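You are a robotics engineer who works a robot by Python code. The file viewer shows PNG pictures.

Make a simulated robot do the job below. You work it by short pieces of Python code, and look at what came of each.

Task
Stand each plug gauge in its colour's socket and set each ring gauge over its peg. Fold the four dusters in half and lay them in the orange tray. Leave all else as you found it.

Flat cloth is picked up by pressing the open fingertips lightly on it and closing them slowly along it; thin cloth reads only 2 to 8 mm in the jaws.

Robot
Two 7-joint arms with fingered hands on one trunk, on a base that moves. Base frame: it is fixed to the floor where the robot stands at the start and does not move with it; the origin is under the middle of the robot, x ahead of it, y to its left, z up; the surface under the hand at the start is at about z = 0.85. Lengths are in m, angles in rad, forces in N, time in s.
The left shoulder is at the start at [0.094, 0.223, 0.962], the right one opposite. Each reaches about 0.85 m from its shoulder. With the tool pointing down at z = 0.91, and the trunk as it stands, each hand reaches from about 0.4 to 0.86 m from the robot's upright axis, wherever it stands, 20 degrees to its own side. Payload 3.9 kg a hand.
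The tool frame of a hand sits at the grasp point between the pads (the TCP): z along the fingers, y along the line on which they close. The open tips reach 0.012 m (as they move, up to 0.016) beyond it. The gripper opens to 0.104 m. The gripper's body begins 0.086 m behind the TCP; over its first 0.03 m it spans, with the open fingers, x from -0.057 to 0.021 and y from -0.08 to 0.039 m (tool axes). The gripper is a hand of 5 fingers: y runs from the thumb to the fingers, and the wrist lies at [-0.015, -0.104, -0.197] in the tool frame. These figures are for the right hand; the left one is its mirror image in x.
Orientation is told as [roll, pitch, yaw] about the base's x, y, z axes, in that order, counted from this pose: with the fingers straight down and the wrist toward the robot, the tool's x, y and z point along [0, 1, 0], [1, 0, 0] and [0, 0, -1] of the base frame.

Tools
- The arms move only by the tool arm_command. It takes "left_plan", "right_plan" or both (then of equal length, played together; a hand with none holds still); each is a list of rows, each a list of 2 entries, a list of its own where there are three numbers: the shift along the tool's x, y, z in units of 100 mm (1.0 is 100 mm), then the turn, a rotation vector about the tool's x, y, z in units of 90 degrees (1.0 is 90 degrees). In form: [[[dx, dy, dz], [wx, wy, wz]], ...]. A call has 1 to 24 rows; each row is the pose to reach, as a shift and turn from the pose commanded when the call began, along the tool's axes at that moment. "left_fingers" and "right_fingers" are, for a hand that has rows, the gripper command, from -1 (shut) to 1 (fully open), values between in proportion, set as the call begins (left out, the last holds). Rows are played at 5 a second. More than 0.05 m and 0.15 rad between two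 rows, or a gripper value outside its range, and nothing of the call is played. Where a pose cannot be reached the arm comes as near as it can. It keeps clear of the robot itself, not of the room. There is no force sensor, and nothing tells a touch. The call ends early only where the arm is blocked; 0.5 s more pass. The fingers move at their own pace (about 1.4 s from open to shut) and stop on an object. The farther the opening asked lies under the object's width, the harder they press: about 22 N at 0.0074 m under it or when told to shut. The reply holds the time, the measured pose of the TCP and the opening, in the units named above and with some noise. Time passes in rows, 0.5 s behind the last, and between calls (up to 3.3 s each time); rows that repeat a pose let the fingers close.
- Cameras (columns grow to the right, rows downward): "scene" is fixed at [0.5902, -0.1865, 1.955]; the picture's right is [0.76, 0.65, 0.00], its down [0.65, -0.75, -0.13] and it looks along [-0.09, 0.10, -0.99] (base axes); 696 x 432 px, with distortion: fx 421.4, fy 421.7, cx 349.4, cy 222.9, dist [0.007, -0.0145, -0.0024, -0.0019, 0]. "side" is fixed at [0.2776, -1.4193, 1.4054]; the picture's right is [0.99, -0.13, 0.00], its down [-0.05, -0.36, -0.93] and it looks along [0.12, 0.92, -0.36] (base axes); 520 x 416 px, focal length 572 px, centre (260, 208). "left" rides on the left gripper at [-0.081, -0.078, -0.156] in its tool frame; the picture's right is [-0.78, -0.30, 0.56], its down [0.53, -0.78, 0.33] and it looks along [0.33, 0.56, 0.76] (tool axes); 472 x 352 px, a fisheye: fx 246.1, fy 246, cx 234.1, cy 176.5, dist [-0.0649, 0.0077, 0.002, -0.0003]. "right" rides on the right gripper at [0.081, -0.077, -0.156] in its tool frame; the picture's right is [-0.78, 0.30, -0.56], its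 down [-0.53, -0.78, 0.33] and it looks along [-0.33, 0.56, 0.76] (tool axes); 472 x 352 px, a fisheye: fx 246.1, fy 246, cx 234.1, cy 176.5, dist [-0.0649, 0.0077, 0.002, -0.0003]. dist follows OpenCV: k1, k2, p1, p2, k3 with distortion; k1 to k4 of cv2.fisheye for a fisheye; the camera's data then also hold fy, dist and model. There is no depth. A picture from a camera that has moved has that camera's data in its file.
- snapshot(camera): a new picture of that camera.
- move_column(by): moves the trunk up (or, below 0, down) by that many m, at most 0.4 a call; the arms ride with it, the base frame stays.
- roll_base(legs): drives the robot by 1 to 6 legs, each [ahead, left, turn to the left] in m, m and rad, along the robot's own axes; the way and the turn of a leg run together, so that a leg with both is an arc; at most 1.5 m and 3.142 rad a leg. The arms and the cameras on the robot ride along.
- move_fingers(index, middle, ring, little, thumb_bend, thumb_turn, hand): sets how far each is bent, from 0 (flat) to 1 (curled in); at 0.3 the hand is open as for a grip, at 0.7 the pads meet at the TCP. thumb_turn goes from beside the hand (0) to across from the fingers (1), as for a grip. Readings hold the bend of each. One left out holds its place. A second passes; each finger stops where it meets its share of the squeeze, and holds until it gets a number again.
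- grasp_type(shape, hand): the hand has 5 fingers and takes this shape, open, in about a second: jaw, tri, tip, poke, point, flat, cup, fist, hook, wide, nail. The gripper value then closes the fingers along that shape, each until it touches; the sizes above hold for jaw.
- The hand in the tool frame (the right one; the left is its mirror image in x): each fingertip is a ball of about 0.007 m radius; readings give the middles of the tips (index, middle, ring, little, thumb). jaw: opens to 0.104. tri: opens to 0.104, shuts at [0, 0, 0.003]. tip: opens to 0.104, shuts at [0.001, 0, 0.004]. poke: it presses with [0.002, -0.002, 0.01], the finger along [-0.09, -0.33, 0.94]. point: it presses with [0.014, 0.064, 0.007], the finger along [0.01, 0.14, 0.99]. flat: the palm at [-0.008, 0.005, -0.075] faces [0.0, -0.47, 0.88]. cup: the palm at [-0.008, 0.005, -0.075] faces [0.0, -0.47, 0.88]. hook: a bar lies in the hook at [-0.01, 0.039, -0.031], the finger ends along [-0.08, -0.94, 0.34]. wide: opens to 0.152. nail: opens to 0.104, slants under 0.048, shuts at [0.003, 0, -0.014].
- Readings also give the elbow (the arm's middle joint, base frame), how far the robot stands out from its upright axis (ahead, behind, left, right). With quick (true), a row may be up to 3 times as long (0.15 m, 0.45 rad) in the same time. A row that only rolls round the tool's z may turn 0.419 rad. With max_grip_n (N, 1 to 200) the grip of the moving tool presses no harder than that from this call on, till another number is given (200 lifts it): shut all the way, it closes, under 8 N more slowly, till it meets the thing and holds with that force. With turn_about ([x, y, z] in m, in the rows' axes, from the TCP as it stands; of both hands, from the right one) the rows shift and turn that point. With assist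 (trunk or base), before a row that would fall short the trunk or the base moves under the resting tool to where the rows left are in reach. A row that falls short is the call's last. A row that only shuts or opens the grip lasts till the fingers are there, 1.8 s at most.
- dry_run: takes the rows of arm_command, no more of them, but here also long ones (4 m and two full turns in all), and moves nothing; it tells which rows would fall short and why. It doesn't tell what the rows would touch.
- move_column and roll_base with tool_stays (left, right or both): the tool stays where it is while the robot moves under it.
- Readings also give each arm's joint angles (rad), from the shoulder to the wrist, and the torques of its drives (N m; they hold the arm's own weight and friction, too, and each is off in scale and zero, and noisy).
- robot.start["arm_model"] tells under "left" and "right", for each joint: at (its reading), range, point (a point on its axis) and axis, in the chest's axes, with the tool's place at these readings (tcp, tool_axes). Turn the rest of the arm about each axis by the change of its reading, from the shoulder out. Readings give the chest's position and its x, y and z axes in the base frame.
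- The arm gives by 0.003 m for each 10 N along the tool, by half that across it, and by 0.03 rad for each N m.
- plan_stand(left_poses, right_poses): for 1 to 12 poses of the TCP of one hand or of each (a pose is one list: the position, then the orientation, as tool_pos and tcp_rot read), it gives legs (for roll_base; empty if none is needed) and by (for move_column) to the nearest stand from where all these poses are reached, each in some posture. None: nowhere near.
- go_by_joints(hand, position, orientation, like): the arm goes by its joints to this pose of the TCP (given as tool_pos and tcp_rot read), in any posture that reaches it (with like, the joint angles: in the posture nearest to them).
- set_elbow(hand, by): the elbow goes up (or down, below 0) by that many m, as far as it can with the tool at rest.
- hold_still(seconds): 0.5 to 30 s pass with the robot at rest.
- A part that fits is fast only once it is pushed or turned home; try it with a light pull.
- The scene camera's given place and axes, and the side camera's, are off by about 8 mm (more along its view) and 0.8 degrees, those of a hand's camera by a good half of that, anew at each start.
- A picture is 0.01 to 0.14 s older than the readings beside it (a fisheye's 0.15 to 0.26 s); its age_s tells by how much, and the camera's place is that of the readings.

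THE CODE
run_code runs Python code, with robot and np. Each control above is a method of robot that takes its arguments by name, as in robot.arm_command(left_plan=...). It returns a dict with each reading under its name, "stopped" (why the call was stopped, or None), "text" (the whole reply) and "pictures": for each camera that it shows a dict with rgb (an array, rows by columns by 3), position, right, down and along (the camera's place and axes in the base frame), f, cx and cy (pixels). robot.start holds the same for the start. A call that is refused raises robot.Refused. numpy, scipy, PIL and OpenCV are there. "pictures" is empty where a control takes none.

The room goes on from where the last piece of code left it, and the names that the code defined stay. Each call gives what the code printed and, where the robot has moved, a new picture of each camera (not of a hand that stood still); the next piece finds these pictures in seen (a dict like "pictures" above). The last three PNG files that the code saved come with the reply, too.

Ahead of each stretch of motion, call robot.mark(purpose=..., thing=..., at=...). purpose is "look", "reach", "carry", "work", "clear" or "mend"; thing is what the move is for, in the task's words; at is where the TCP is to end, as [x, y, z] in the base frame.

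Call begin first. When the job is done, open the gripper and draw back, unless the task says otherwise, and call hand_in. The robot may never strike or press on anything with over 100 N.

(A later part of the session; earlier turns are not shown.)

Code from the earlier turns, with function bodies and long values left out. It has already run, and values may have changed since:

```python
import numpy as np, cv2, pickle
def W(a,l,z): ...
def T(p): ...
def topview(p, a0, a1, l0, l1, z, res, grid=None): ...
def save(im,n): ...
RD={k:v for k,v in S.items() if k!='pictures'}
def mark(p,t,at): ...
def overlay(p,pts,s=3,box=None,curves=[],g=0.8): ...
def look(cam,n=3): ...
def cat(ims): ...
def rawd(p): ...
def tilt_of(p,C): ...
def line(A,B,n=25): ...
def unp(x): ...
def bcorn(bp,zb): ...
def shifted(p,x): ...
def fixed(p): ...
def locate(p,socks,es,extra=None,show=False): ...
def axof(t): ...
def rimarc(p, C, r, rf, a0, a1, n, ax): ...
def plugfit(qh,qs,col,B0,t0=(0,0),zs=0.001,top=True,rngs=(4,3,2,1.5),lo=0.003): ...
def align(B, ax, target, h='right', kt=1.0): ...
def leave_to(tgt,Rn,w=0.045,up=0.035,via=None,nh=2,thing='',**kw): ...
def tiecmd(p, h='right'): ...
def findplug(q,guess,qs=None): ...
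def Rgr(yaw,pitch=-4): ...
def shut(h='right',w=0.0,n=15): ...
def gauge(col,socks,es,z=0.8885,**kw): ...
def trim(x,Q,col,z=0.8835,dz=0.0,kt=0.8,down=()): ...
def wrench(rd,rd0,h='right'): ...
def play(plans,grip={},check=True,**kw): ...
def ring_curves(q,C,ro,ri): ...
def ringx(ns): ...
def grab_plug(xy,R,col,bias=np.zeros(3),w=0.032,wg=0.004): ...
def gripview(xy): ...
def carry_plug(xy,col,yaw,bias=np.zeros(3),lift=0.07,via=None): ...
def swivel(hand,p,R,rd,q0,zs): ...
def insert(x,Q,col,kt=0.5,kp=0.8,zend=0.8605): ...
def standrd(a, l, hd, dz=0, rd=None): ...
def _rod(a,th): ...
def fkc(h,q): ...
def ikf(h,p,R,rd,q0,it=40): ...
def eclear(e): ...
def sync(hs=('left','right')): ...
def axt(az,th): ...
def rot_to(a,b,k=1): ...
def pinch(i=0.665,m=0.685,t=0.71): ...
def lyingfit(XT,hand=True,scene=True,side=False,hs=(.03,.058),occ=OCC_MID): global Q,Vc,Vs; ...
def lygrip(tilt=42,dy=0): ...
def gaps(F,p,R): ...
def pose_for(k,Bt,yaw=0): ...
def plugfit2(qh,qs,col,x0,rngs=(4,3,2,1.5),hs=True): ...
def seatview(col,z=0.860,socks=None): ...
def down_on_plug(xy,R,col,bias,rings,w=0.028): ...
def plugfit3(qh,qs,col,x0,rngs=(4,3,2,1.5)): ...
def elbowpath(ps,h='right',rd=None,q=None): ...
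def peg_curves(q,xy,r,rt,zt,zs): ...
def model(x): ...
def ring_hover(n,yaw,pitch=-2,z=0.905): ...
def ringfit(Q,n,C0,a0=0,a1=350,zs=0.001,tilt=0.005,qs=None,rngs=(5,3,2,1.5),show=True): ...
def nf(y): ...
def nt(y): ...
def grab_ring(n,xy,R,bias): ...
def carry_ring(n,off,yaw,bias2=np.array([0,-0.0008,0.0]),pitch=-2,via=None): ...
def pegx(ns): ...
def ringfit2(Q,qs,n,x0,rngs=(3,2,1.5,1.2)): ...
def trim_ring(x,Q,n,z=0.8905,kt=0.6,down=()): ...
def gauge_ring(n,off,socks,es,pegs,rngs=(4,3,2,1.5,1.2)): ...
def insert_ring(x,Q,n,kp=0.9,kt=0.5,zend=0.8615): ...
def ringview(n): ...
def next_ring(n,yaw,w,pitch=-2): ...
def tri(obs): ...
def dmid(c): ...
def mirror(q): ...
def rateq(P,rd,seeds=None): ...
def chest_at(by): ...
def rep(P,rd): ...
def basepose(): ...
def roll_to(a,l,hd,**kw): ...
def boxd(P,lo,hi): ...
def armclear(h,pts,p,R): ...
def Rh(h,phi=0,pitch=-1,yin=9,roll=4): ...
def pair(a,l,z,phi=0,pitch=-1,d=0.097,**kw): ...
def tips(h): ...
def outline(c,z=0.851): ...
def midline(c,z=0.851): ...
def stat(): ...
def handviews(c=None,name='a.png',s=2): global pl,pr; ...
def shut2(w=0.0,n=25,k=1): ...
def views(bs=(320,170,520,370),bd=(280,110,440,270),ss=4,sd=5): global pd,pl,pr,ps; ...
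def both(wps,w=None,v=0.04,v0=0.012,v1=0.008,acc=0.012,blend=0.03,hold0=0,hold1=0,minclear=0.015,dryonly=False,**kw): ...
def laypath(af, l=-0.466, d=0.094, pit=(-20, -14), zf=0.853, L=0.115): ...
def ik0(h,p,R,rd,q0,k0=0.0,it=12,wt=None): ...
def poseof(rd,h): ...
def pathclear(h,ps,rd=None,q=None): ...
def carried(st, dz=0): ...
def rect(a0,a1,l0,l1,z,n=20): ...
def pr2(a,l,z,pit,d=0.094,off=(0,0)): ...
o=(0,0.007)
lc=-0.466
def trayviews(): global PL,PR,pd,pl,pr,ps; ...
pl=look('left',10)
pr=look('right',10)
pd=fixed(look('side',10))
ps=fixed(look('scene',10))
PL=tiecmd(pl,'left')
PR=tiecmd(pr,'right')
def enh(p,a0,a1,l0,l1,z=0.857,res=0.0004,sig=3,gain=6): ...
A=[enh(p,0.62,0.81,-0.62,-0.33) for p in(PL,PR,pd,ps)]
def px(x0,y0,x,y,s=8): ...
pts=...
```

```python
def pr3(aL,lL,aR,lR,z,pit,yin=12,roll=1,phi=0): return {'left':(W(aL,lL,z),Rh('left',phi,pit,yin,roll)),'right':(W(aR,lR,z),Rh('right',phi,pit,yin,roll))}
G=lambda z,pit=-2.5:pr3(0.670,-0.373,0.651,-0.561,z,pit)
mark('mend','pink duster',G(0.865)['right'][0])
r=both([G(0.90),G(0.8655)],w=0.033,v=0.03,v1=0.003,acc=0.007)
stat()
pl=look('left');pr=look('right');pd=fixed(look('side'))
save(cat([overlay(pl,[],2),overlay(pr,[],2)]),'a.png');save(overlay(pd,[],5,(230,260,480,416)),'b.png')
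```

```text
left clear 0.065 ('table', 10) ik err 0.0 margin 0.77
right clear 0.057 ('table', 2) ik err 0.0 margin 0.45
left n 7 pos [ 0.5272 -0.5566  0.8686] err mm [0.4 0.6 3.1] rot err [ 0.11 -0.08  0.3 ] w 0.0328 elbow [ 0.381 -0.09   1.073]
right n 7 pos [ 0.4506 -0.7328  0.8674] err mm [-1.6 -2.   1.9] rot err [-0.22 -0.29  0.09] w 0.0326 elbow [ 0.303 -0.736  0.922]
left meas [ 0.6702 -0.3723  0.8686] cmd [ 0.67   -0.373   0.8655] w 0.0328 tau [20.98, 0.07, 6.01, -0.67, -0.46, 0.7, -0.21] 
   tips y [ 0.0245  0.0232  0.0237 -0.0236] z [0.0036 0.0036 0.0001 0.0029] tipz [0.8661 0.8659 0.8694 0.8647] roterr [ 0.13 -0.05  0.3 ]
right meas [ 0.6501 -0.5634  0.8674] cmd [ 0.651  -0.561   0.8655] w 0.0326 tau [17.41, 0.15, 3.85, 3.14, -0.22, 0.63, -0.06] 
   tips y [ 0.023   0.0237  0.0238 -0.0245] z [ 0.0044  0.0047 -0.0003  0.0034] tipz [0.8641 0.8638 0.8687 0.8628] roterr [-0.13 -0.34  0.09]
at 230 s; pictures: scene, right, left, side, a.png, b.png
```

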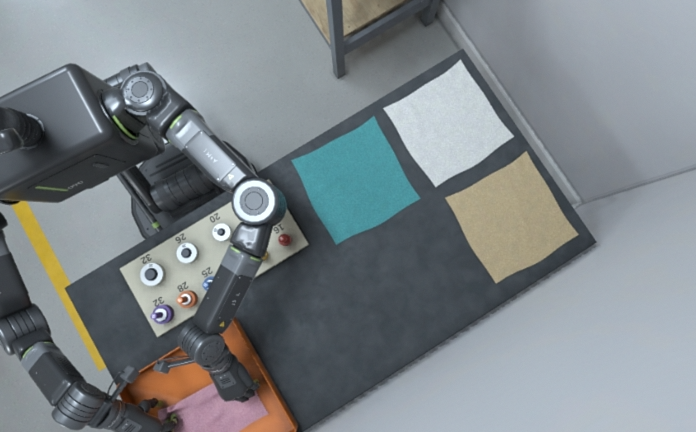

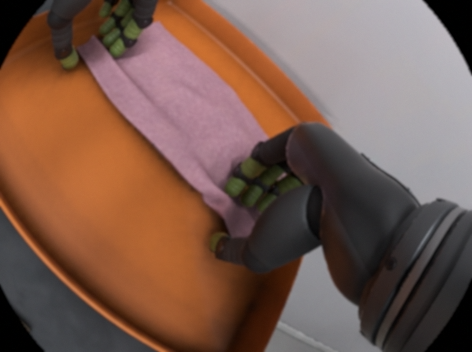

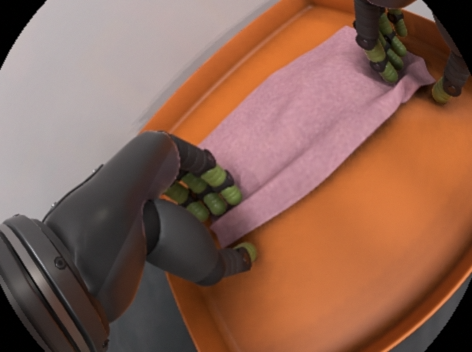

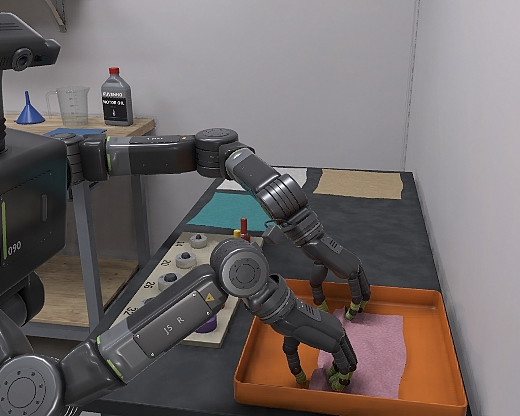

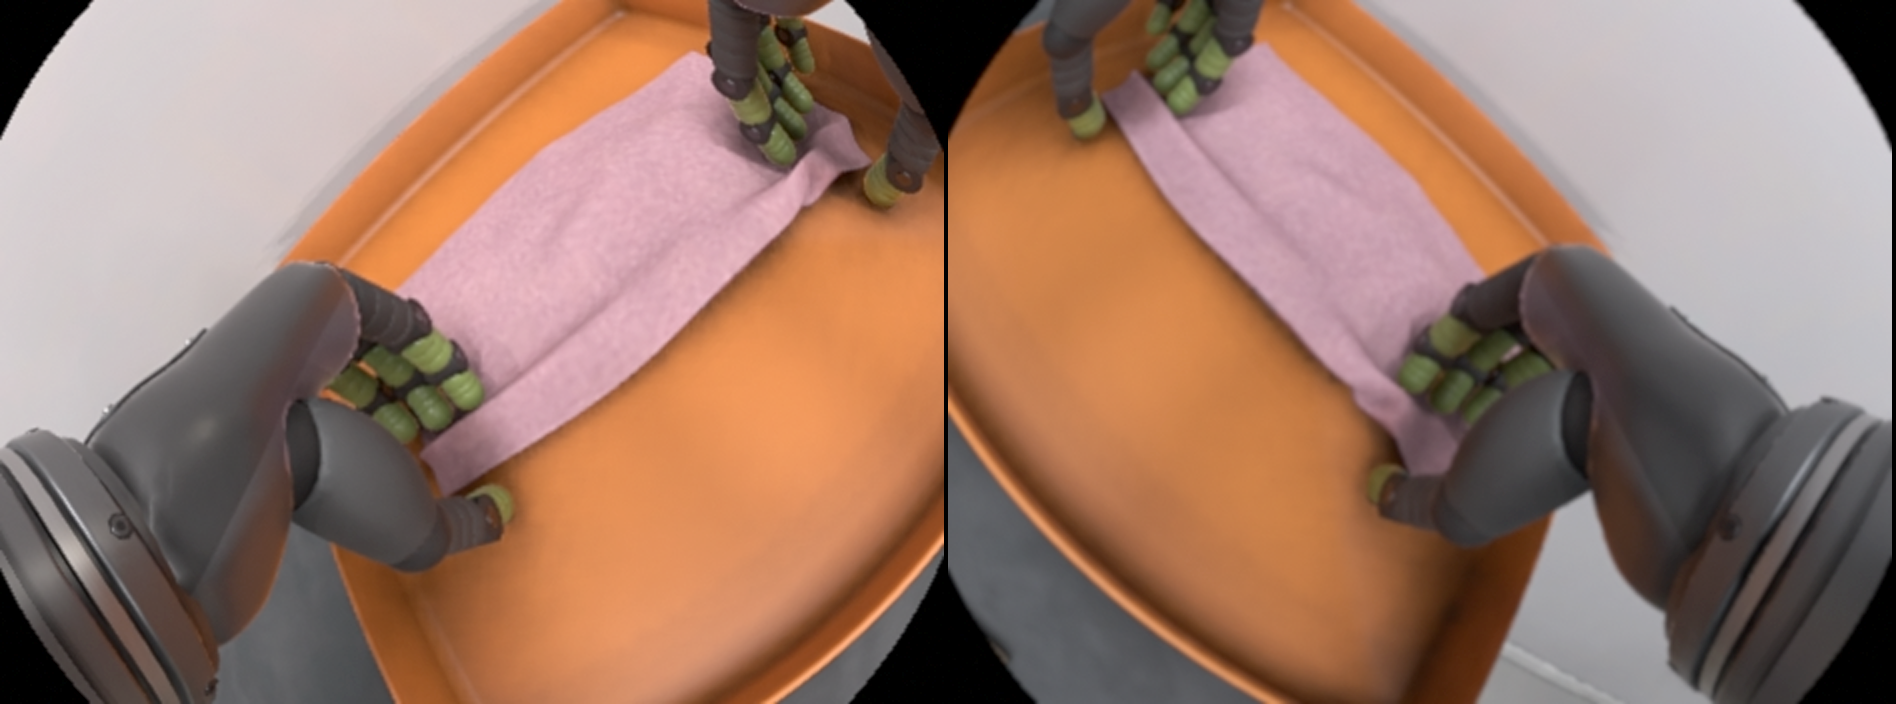

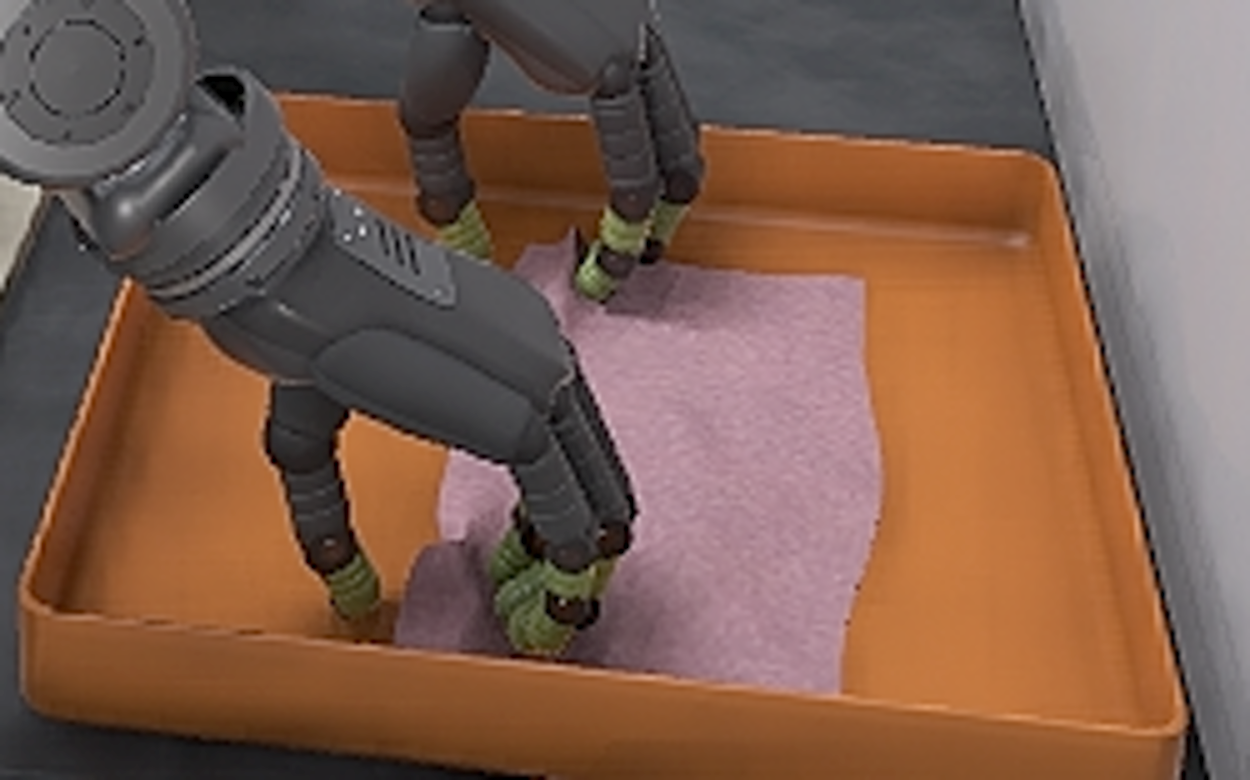

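```python
P=G(0.863)
r=play({h:[P[h]]*6 for h in P},{'left':0.0,'right':0.0},max_grip_n=16)
stat();print(RD['left_bend'],RD['right_bend'])
def pinchviews():
    global pl,pr,pd
    pl=look('left');pr=look('right');pd=fixed(look('side'))
    save(cat([overlay(pl,[],2),overlay(pr,[],2)]),'a.png')
    save(np.vstack([cat([overlay(pl,[],6,(180,170,300,270),g=0.7),overlay(pr,[],6,(170,170,290,270),g=0.7)]),cat([overlay(pr,[],6,(0,20,120,120),g=0.7),overlay(pl,[],6,(350,30,470,130),g=0.7)])]),'c.png')
pinchviews();save(overlay(pd,[],5,(230,260,480,416)),'b.png')
```

```text
left n 6 pos [ 0.5274 -0.5582  0.8688] err mm [ 0.6 -1.   5.8] rot err [-0.22 -0.09  0.28] w 0.0 elbow [ 0.381 -0.091  1.07 ]
right n 6 pos [ 0.4533 -0.7294  0.8685] err mm [1.1 1.4 5.5] rot err [-0.02 -0.59  0.28] w 0.0 elbow [ 0.305 -0.736  0.926]
left meas [ 0.6708 -0.3738  0.8688] cmd [ 0.67  -0.373  0.863] w 0.0 tau [17.25, 1.34, 3.43, -0.91, 0.02, -0.19, -0.32] 
   tips y [ 0.0027  0.004   0.001  -0.012 ] z [0.0047 0.0046 0.0008 0.0056] tipz [0.8643 0.8643 0.8677 0.8627] roterr [-0.19 -0.16  0.28]
right meas [ 0.6517 -0.5593  0.8685] cmd [ 0.651 -0.561  0.863] w 0.0 tau [13.99, 1.91, 3.14, 1.96, -0.32, -0.32, -0.09] 
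   tips y [ 0.0047  0.003   0.0011 -0.0109] z [0.0052 0.0047 0.0009 0.0054] tipz [0.8636 0.8639 0.8674 0.8625] roterr [ 0.16 -0.57  0.28]
[0.7, 0.7, 0.71, 0.72, 0.7, 1.0] [0.67, 0.71, 0.71, 0.72, 0.7, 1.0]
at 234 s; pictures: scene, right, left, side, a.png, c.png, b.png
```

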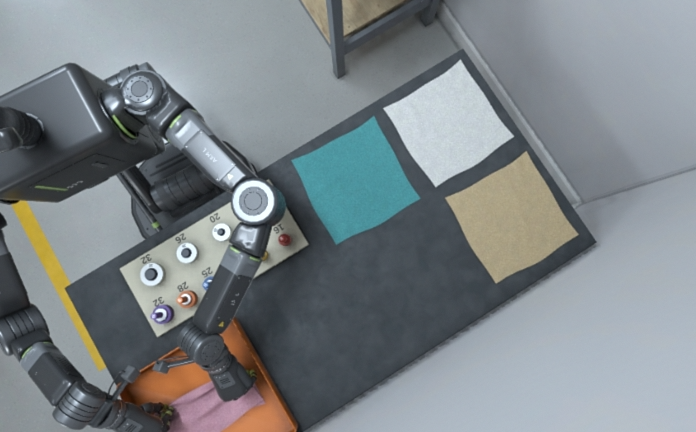

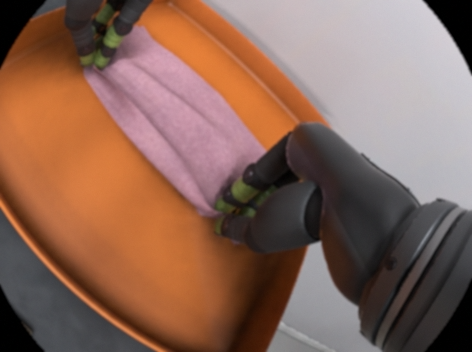

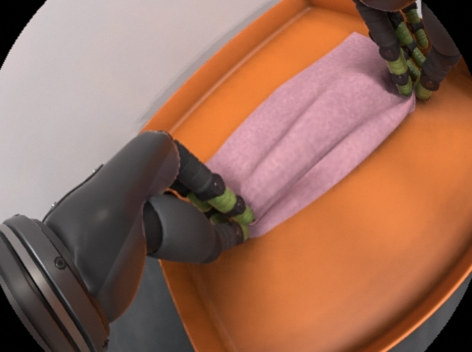

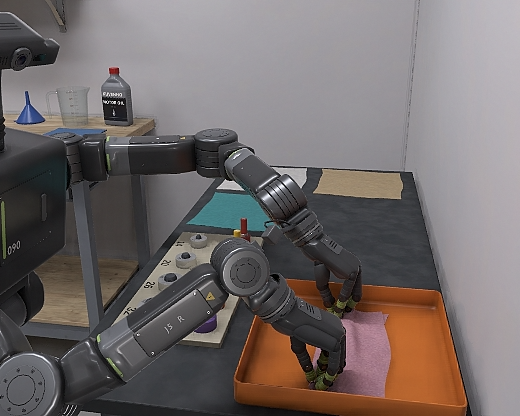

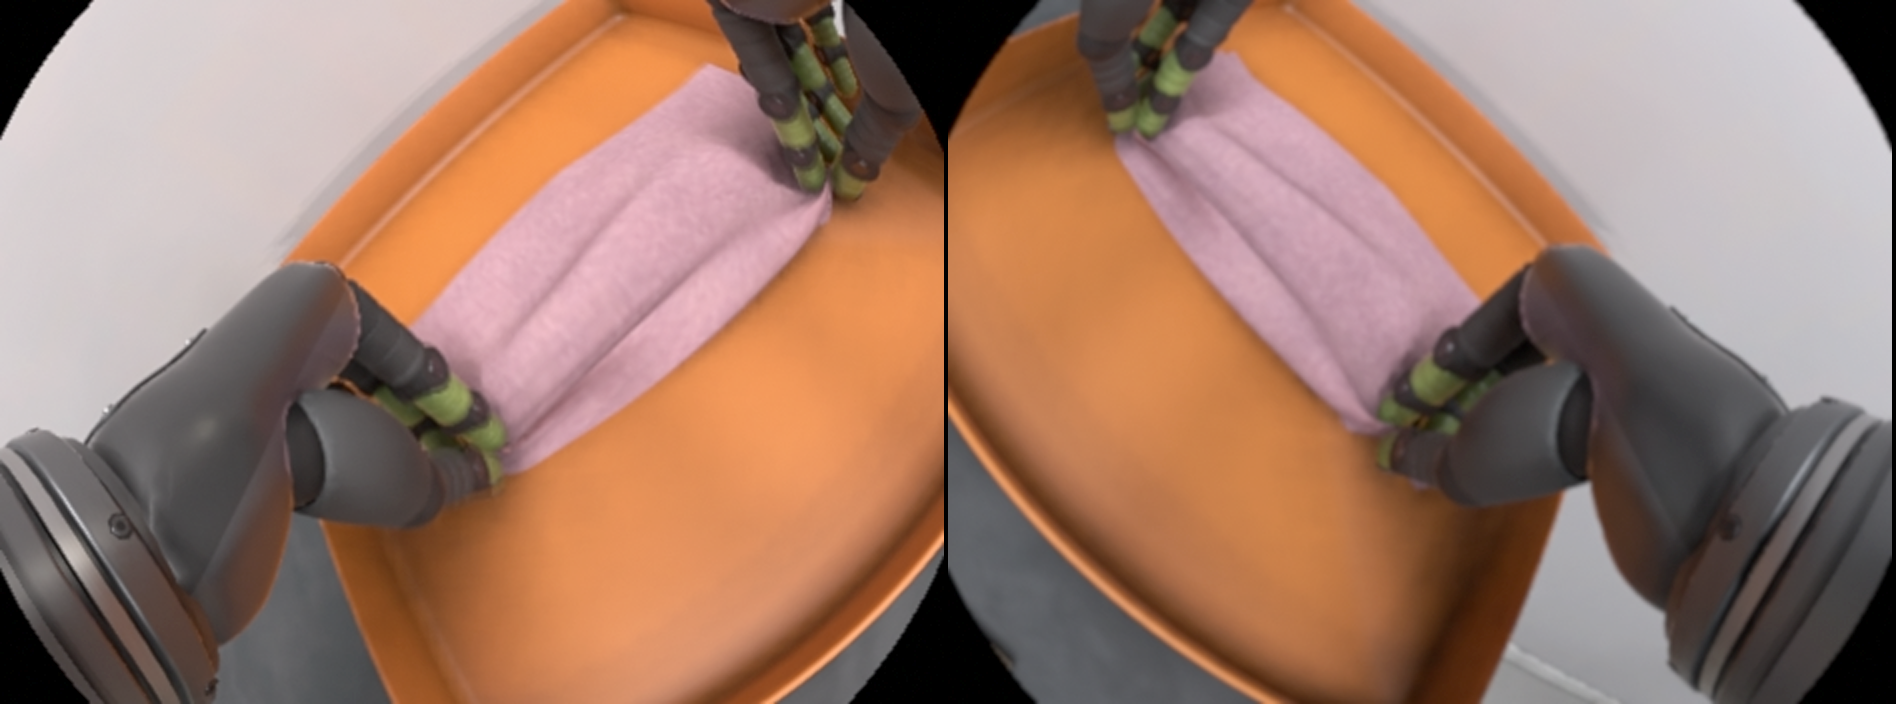

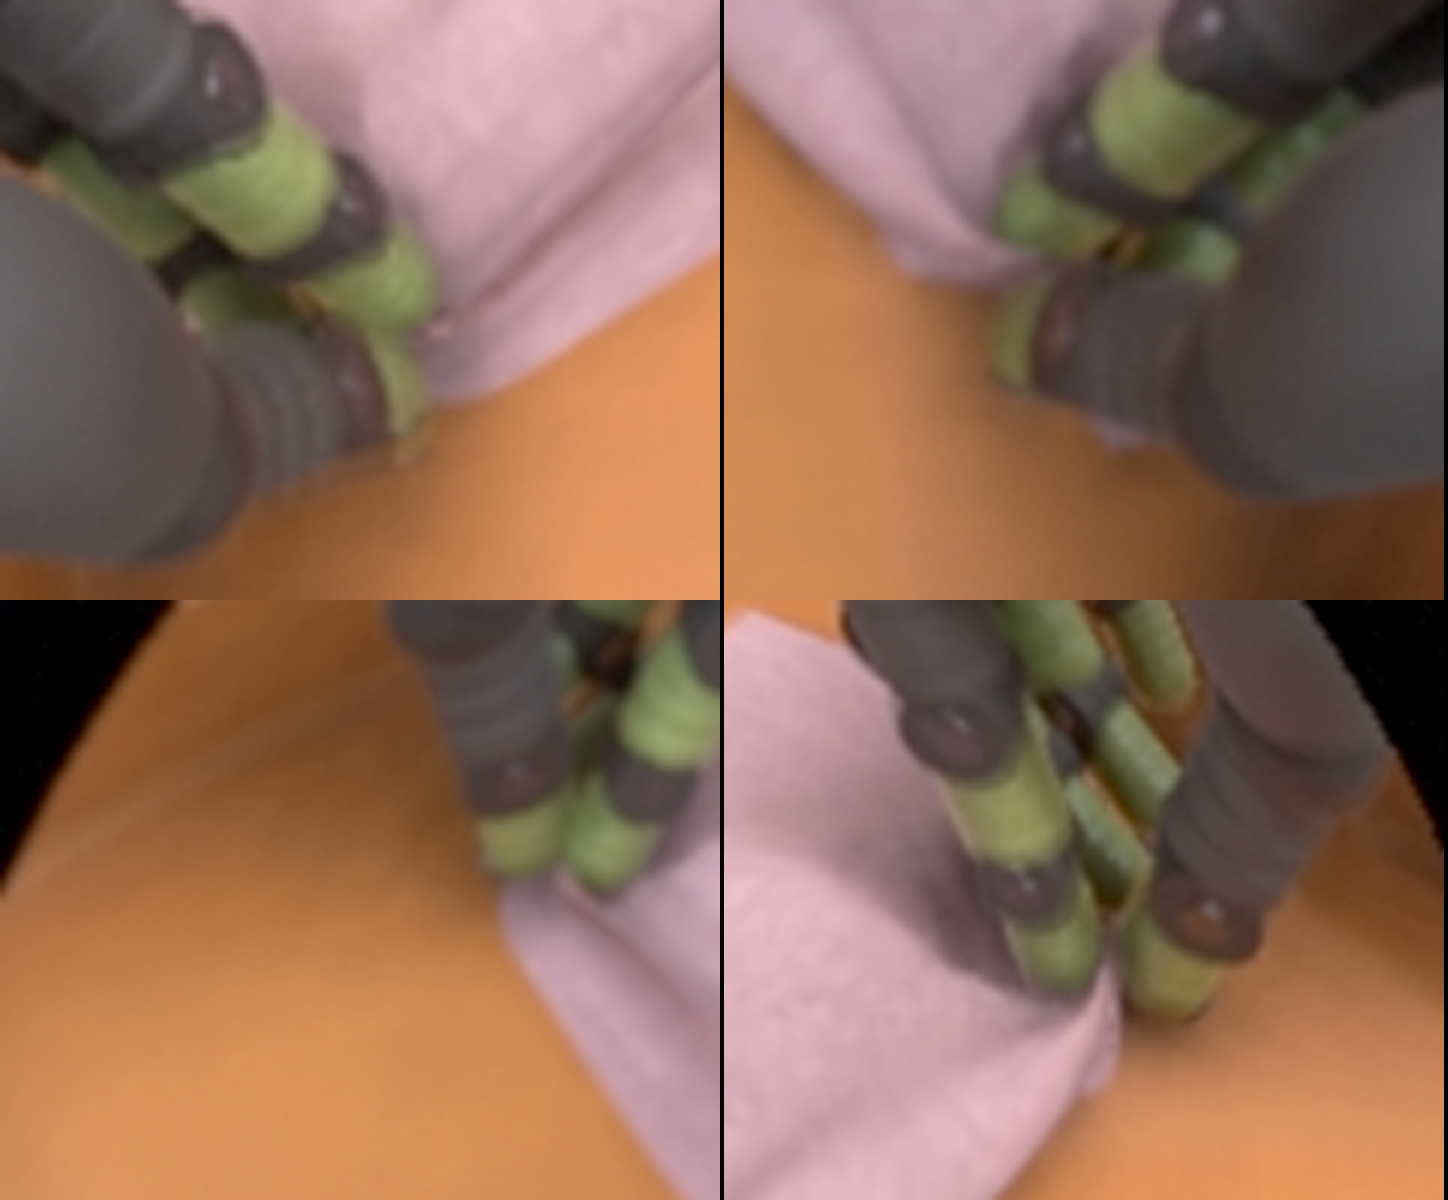

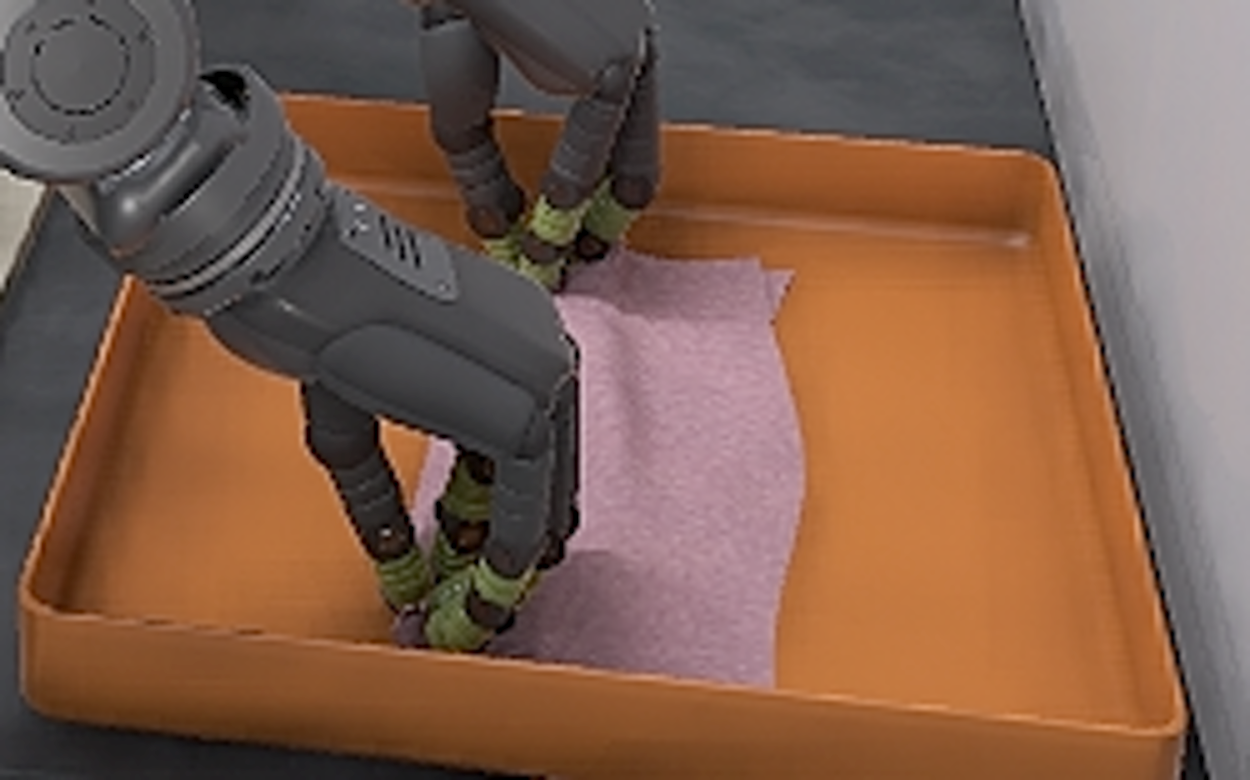

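```python
r=both([pr3(0.678,-0.373,0.664,-0.560,0.898,-2.5)],v=0.012,v0=0.004,v1=0.008,acc=0.003)
stat();print(RD['left_bend'],RD['right_bend'])
pinchviews();save(overlay(pd,[],5,(230,260,480,416)),'b.png')
```

```text
left clear 0.066 ('table', 10) ik err 0.0 margin 0.76
right clear 0.059 ('table', 2) ik err 0.0 margin 0.58
left n 5 pos [ 0.5347 -0.5625  0.8995] err mm [ 0.2 -2.9  1.5] rot err [-0.07 -0.05  0.23] w 0.0 elbow [ 0.384 -0.095  1.087]
right n 5 pos [ 0.4644 -0.7339  0.8997] err mm [-0.5 -0.1  1.7] rot err [-0.04 -0.19  0.16] w 0.0 elbow [ 0.32  -0.728  0.949]
left meas [ 0.6791 -0.3757  0.8995] cmd [ 0.678 -0.373  0.898] w 0.0 tau [22.03, 2.18, 5.81, -1.28, -0.8, 0.18, -0.23] 
   tips y [ 0.0022  0.0052  0.001  -0.005 ] z [0.0032 0.0049 0.0008 0.0028] tipz [0.8965 0.8947 0.8985 0.8965] roterr [-0.05 -0.07  0.23]
right meas [ 0.6636 -0.5603  0.8997] cmd [ 0.664 -0.56   0.898] w 0.0 tau [19.21, 2.11, 4.62, 3.77, -0.74, 0.52, -0.07] 
   tips y [ 0.0036  0.0022 -0.0005 -0.0102] z [ 0.0051  0.0046 -0.0002  0.0041] tipz [0.8948 0.8951 0.8997 0.8951] roterr [ 0.02 -0.19  0.16]
[0.7, 0.7, 0.72, 0.72, 0.7, 1.0] [0.68, 0.71, 0.72, 0.72, 0.7, 1.0]
at 235 s; pictures: scene, right, left, side, a.png, c.png, b.png
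```

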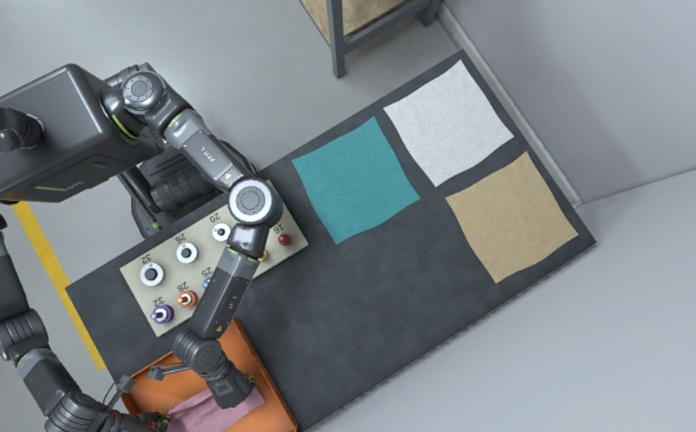

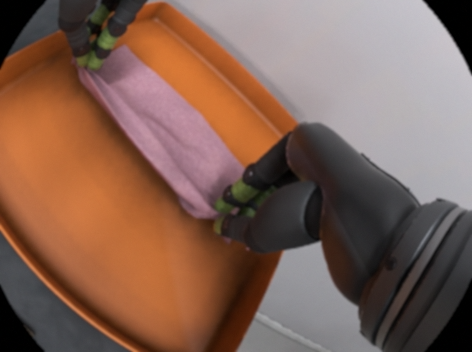

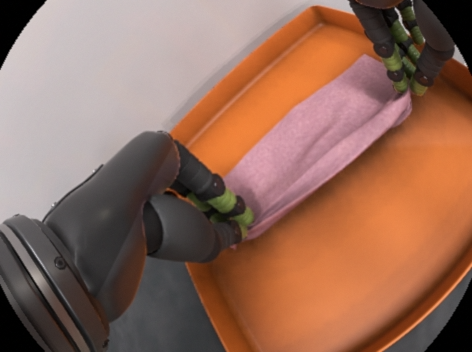

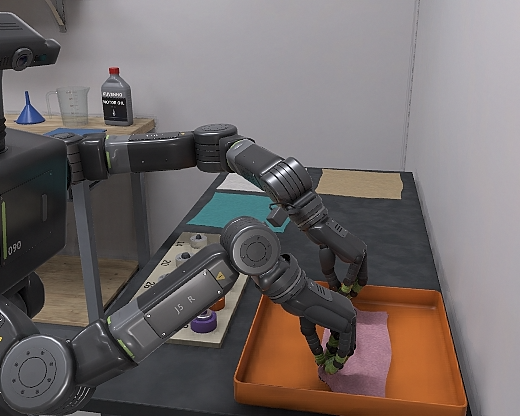

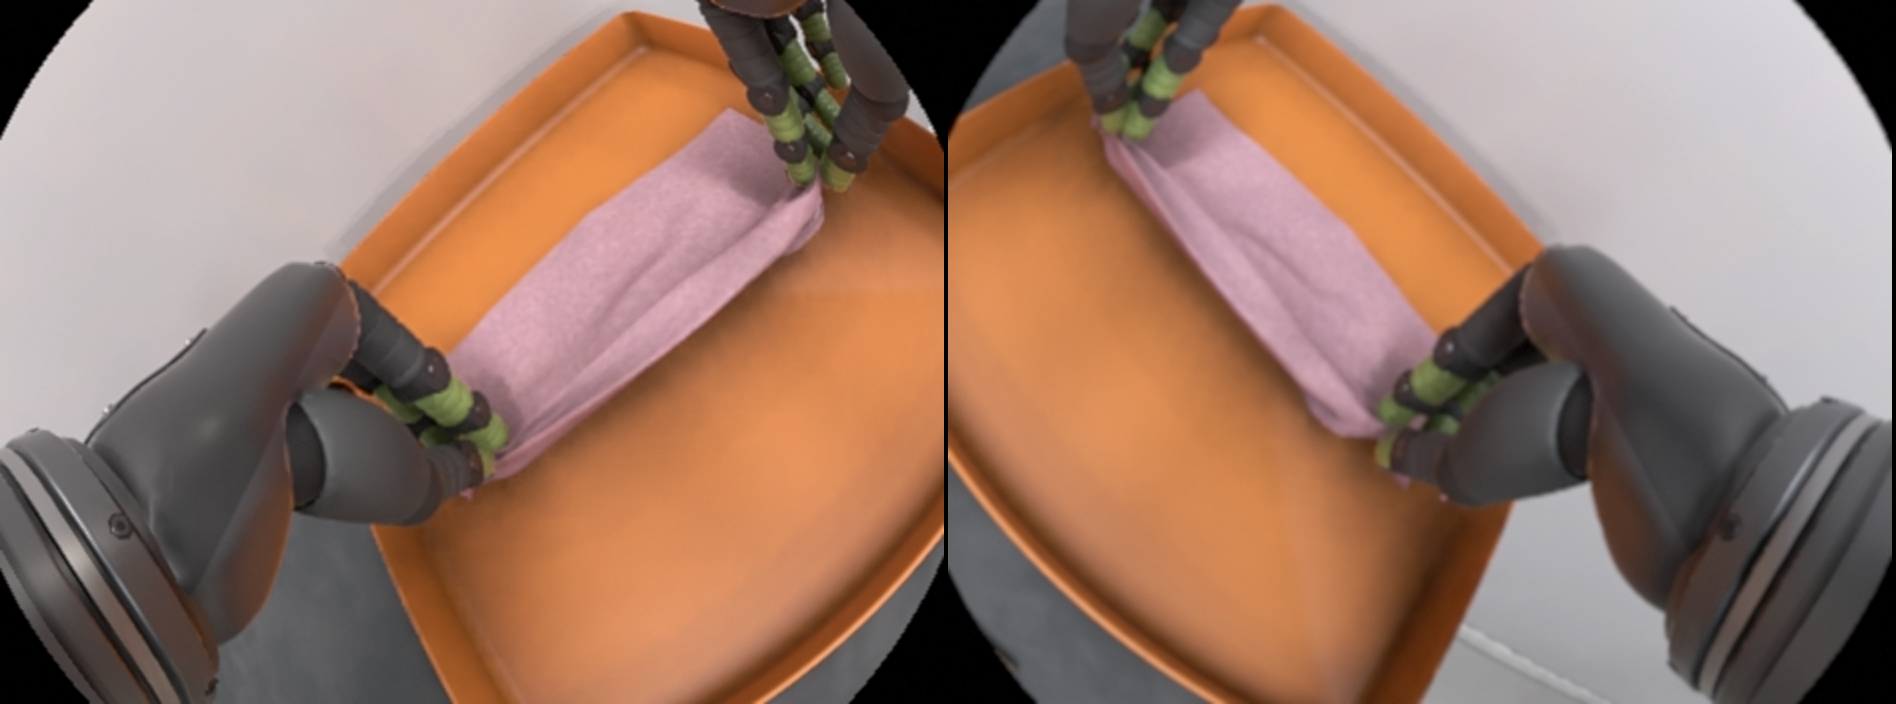

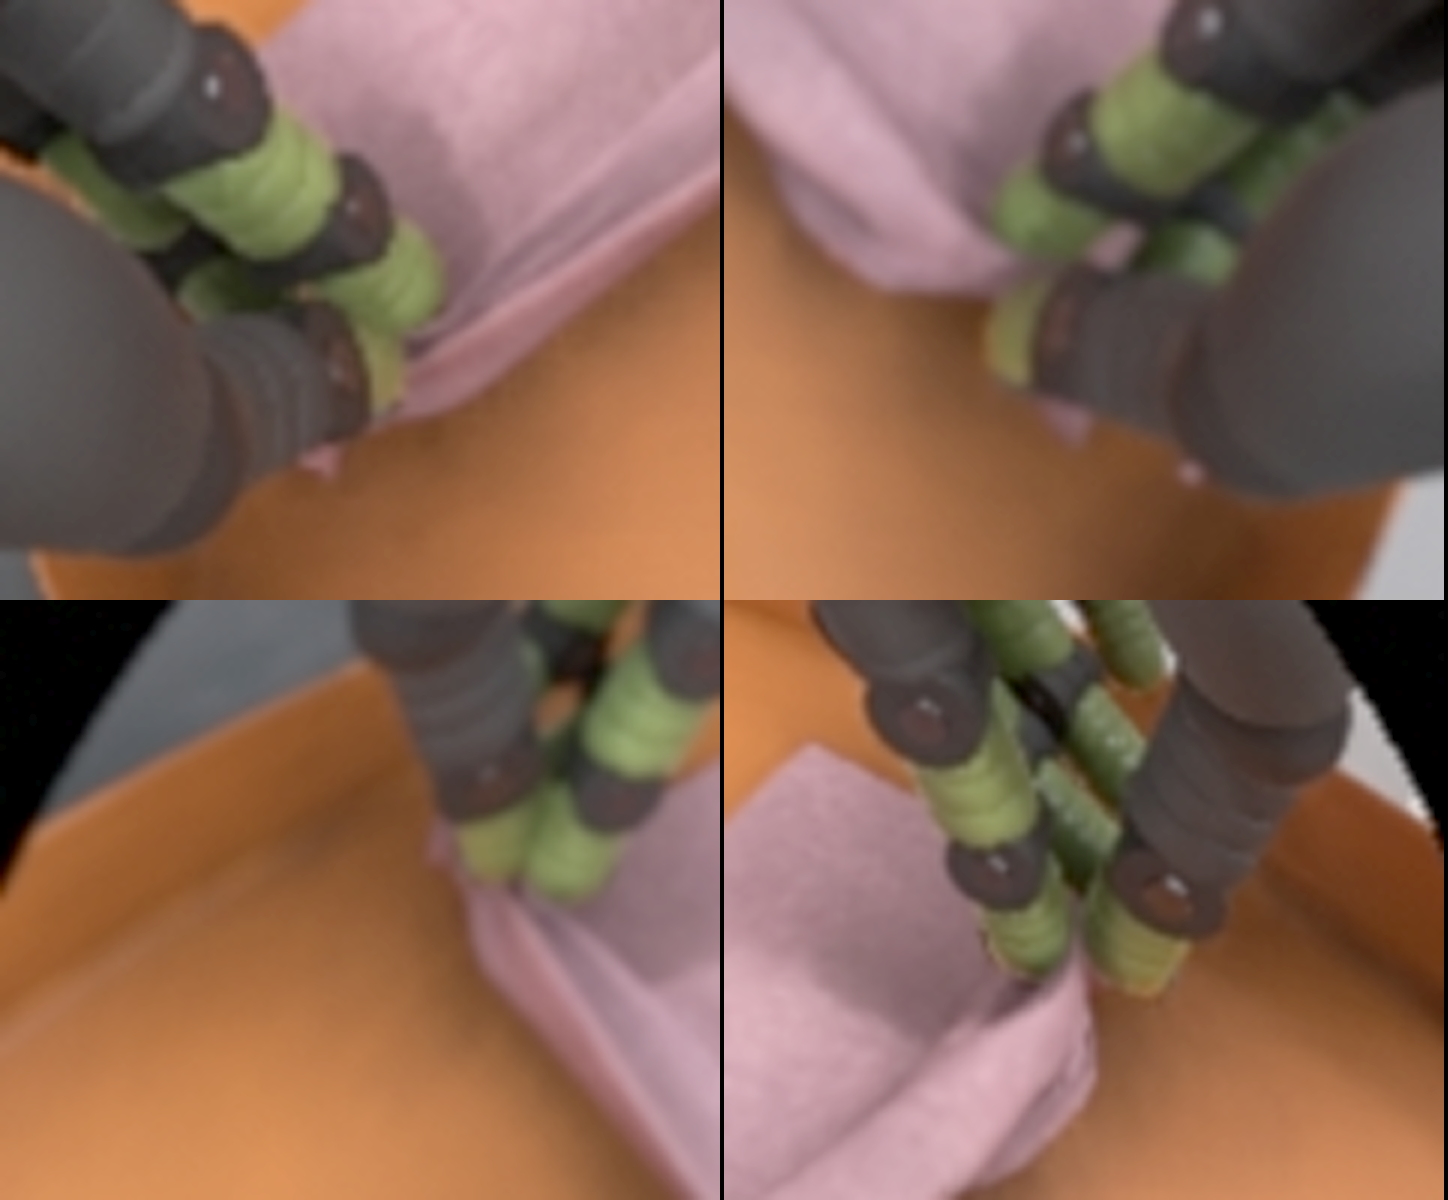

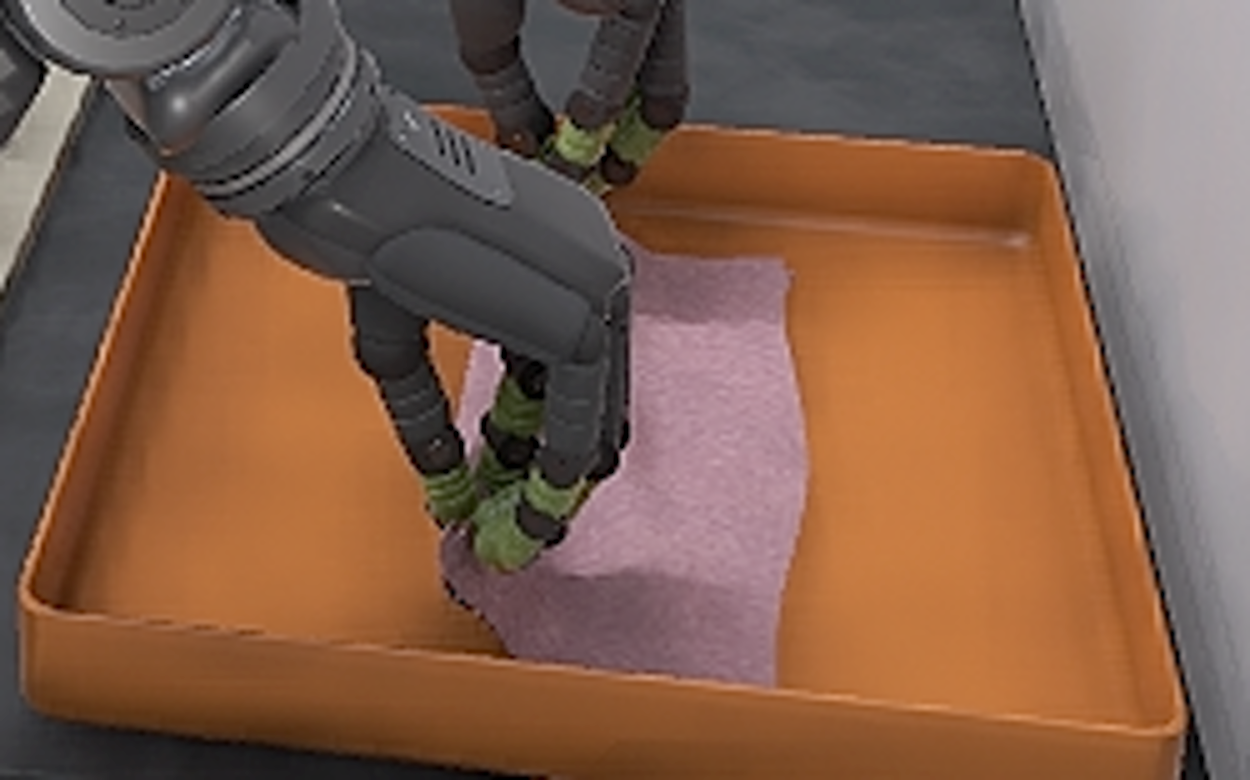

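```python
r=both([pr3(0.715,-0.374,0.712,-0.558,0.945,-6,12,2),pr3(0.755,-0.374,0.757,-0.558,0.995,-12,12,2)],v=0.02,v0=0.008,v1=0.008,acc=0.005)
stat();print(RD['left_bend'],RD['right_bend'])
pinchviews();save(overlay(pd,[],5,(260,220,480,416)),'b.png')
```

```text
left clear 0.092 ('wall', 10) ik err 0.0 margin 0.63
right clear 0.068 ('table', 2) ik err 0.0 margin 0.55
left n 9 pos [ 0.606  -0.5845  0.9957] err mm [-1.6 -0.8  0.7] rot err [-0.14  0.13 -0.07] w 0.0 elbow [ 0.385 -0.137  1.12 ]
right n 9 pos [ 0.5549 -0.7594  0.9969] err mm [0.7 0.4 1.9] rot err [-0.04 -0.01  0.36] w 0.0 elbow [ 0.354 -0.672  1.038]
left meas [ 0.7537 -0.3752  0.9957] cmd [ 0.755 -0.374  0.995] w 0.0 tau [22.7, 0.84, 5.03, -0.69, -0.38, 0.88, -0.23] 
   tips y [ 0.0022  0.0052  0.001  -0.005 ] z [0.0032 0.0049 0.0008 0.0028] tipz [0.993  0.992  0.9953 0.992 ] roterr [-0.17  0.08 -0.07]
right meas [ 0.7576 -0.5574  0.9969] cmd [ 0.757 -0.558  0.995] w 0.0 tau [21.6, 0.17, 3.22, 4.55, -0.27, 1.0, 0.01] 
   tips y [ 0.0036  0.0022 -0.0005 -0.0086] z [ 0.0051  0.0046 -0.0002  0.0039] tipz [0.9926 0.993  0.9973 0.9913] roterr [-0.04 -0.02  0.36]
[0.7, 0.7, 0.72, 0.72, 0.7, 1.0] [0.68, 0.71, 0.72, 0.72, 0.7, 1.0]
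at 238 s; pictures: scene, right, left, side, a.png, c.png, b.png
```

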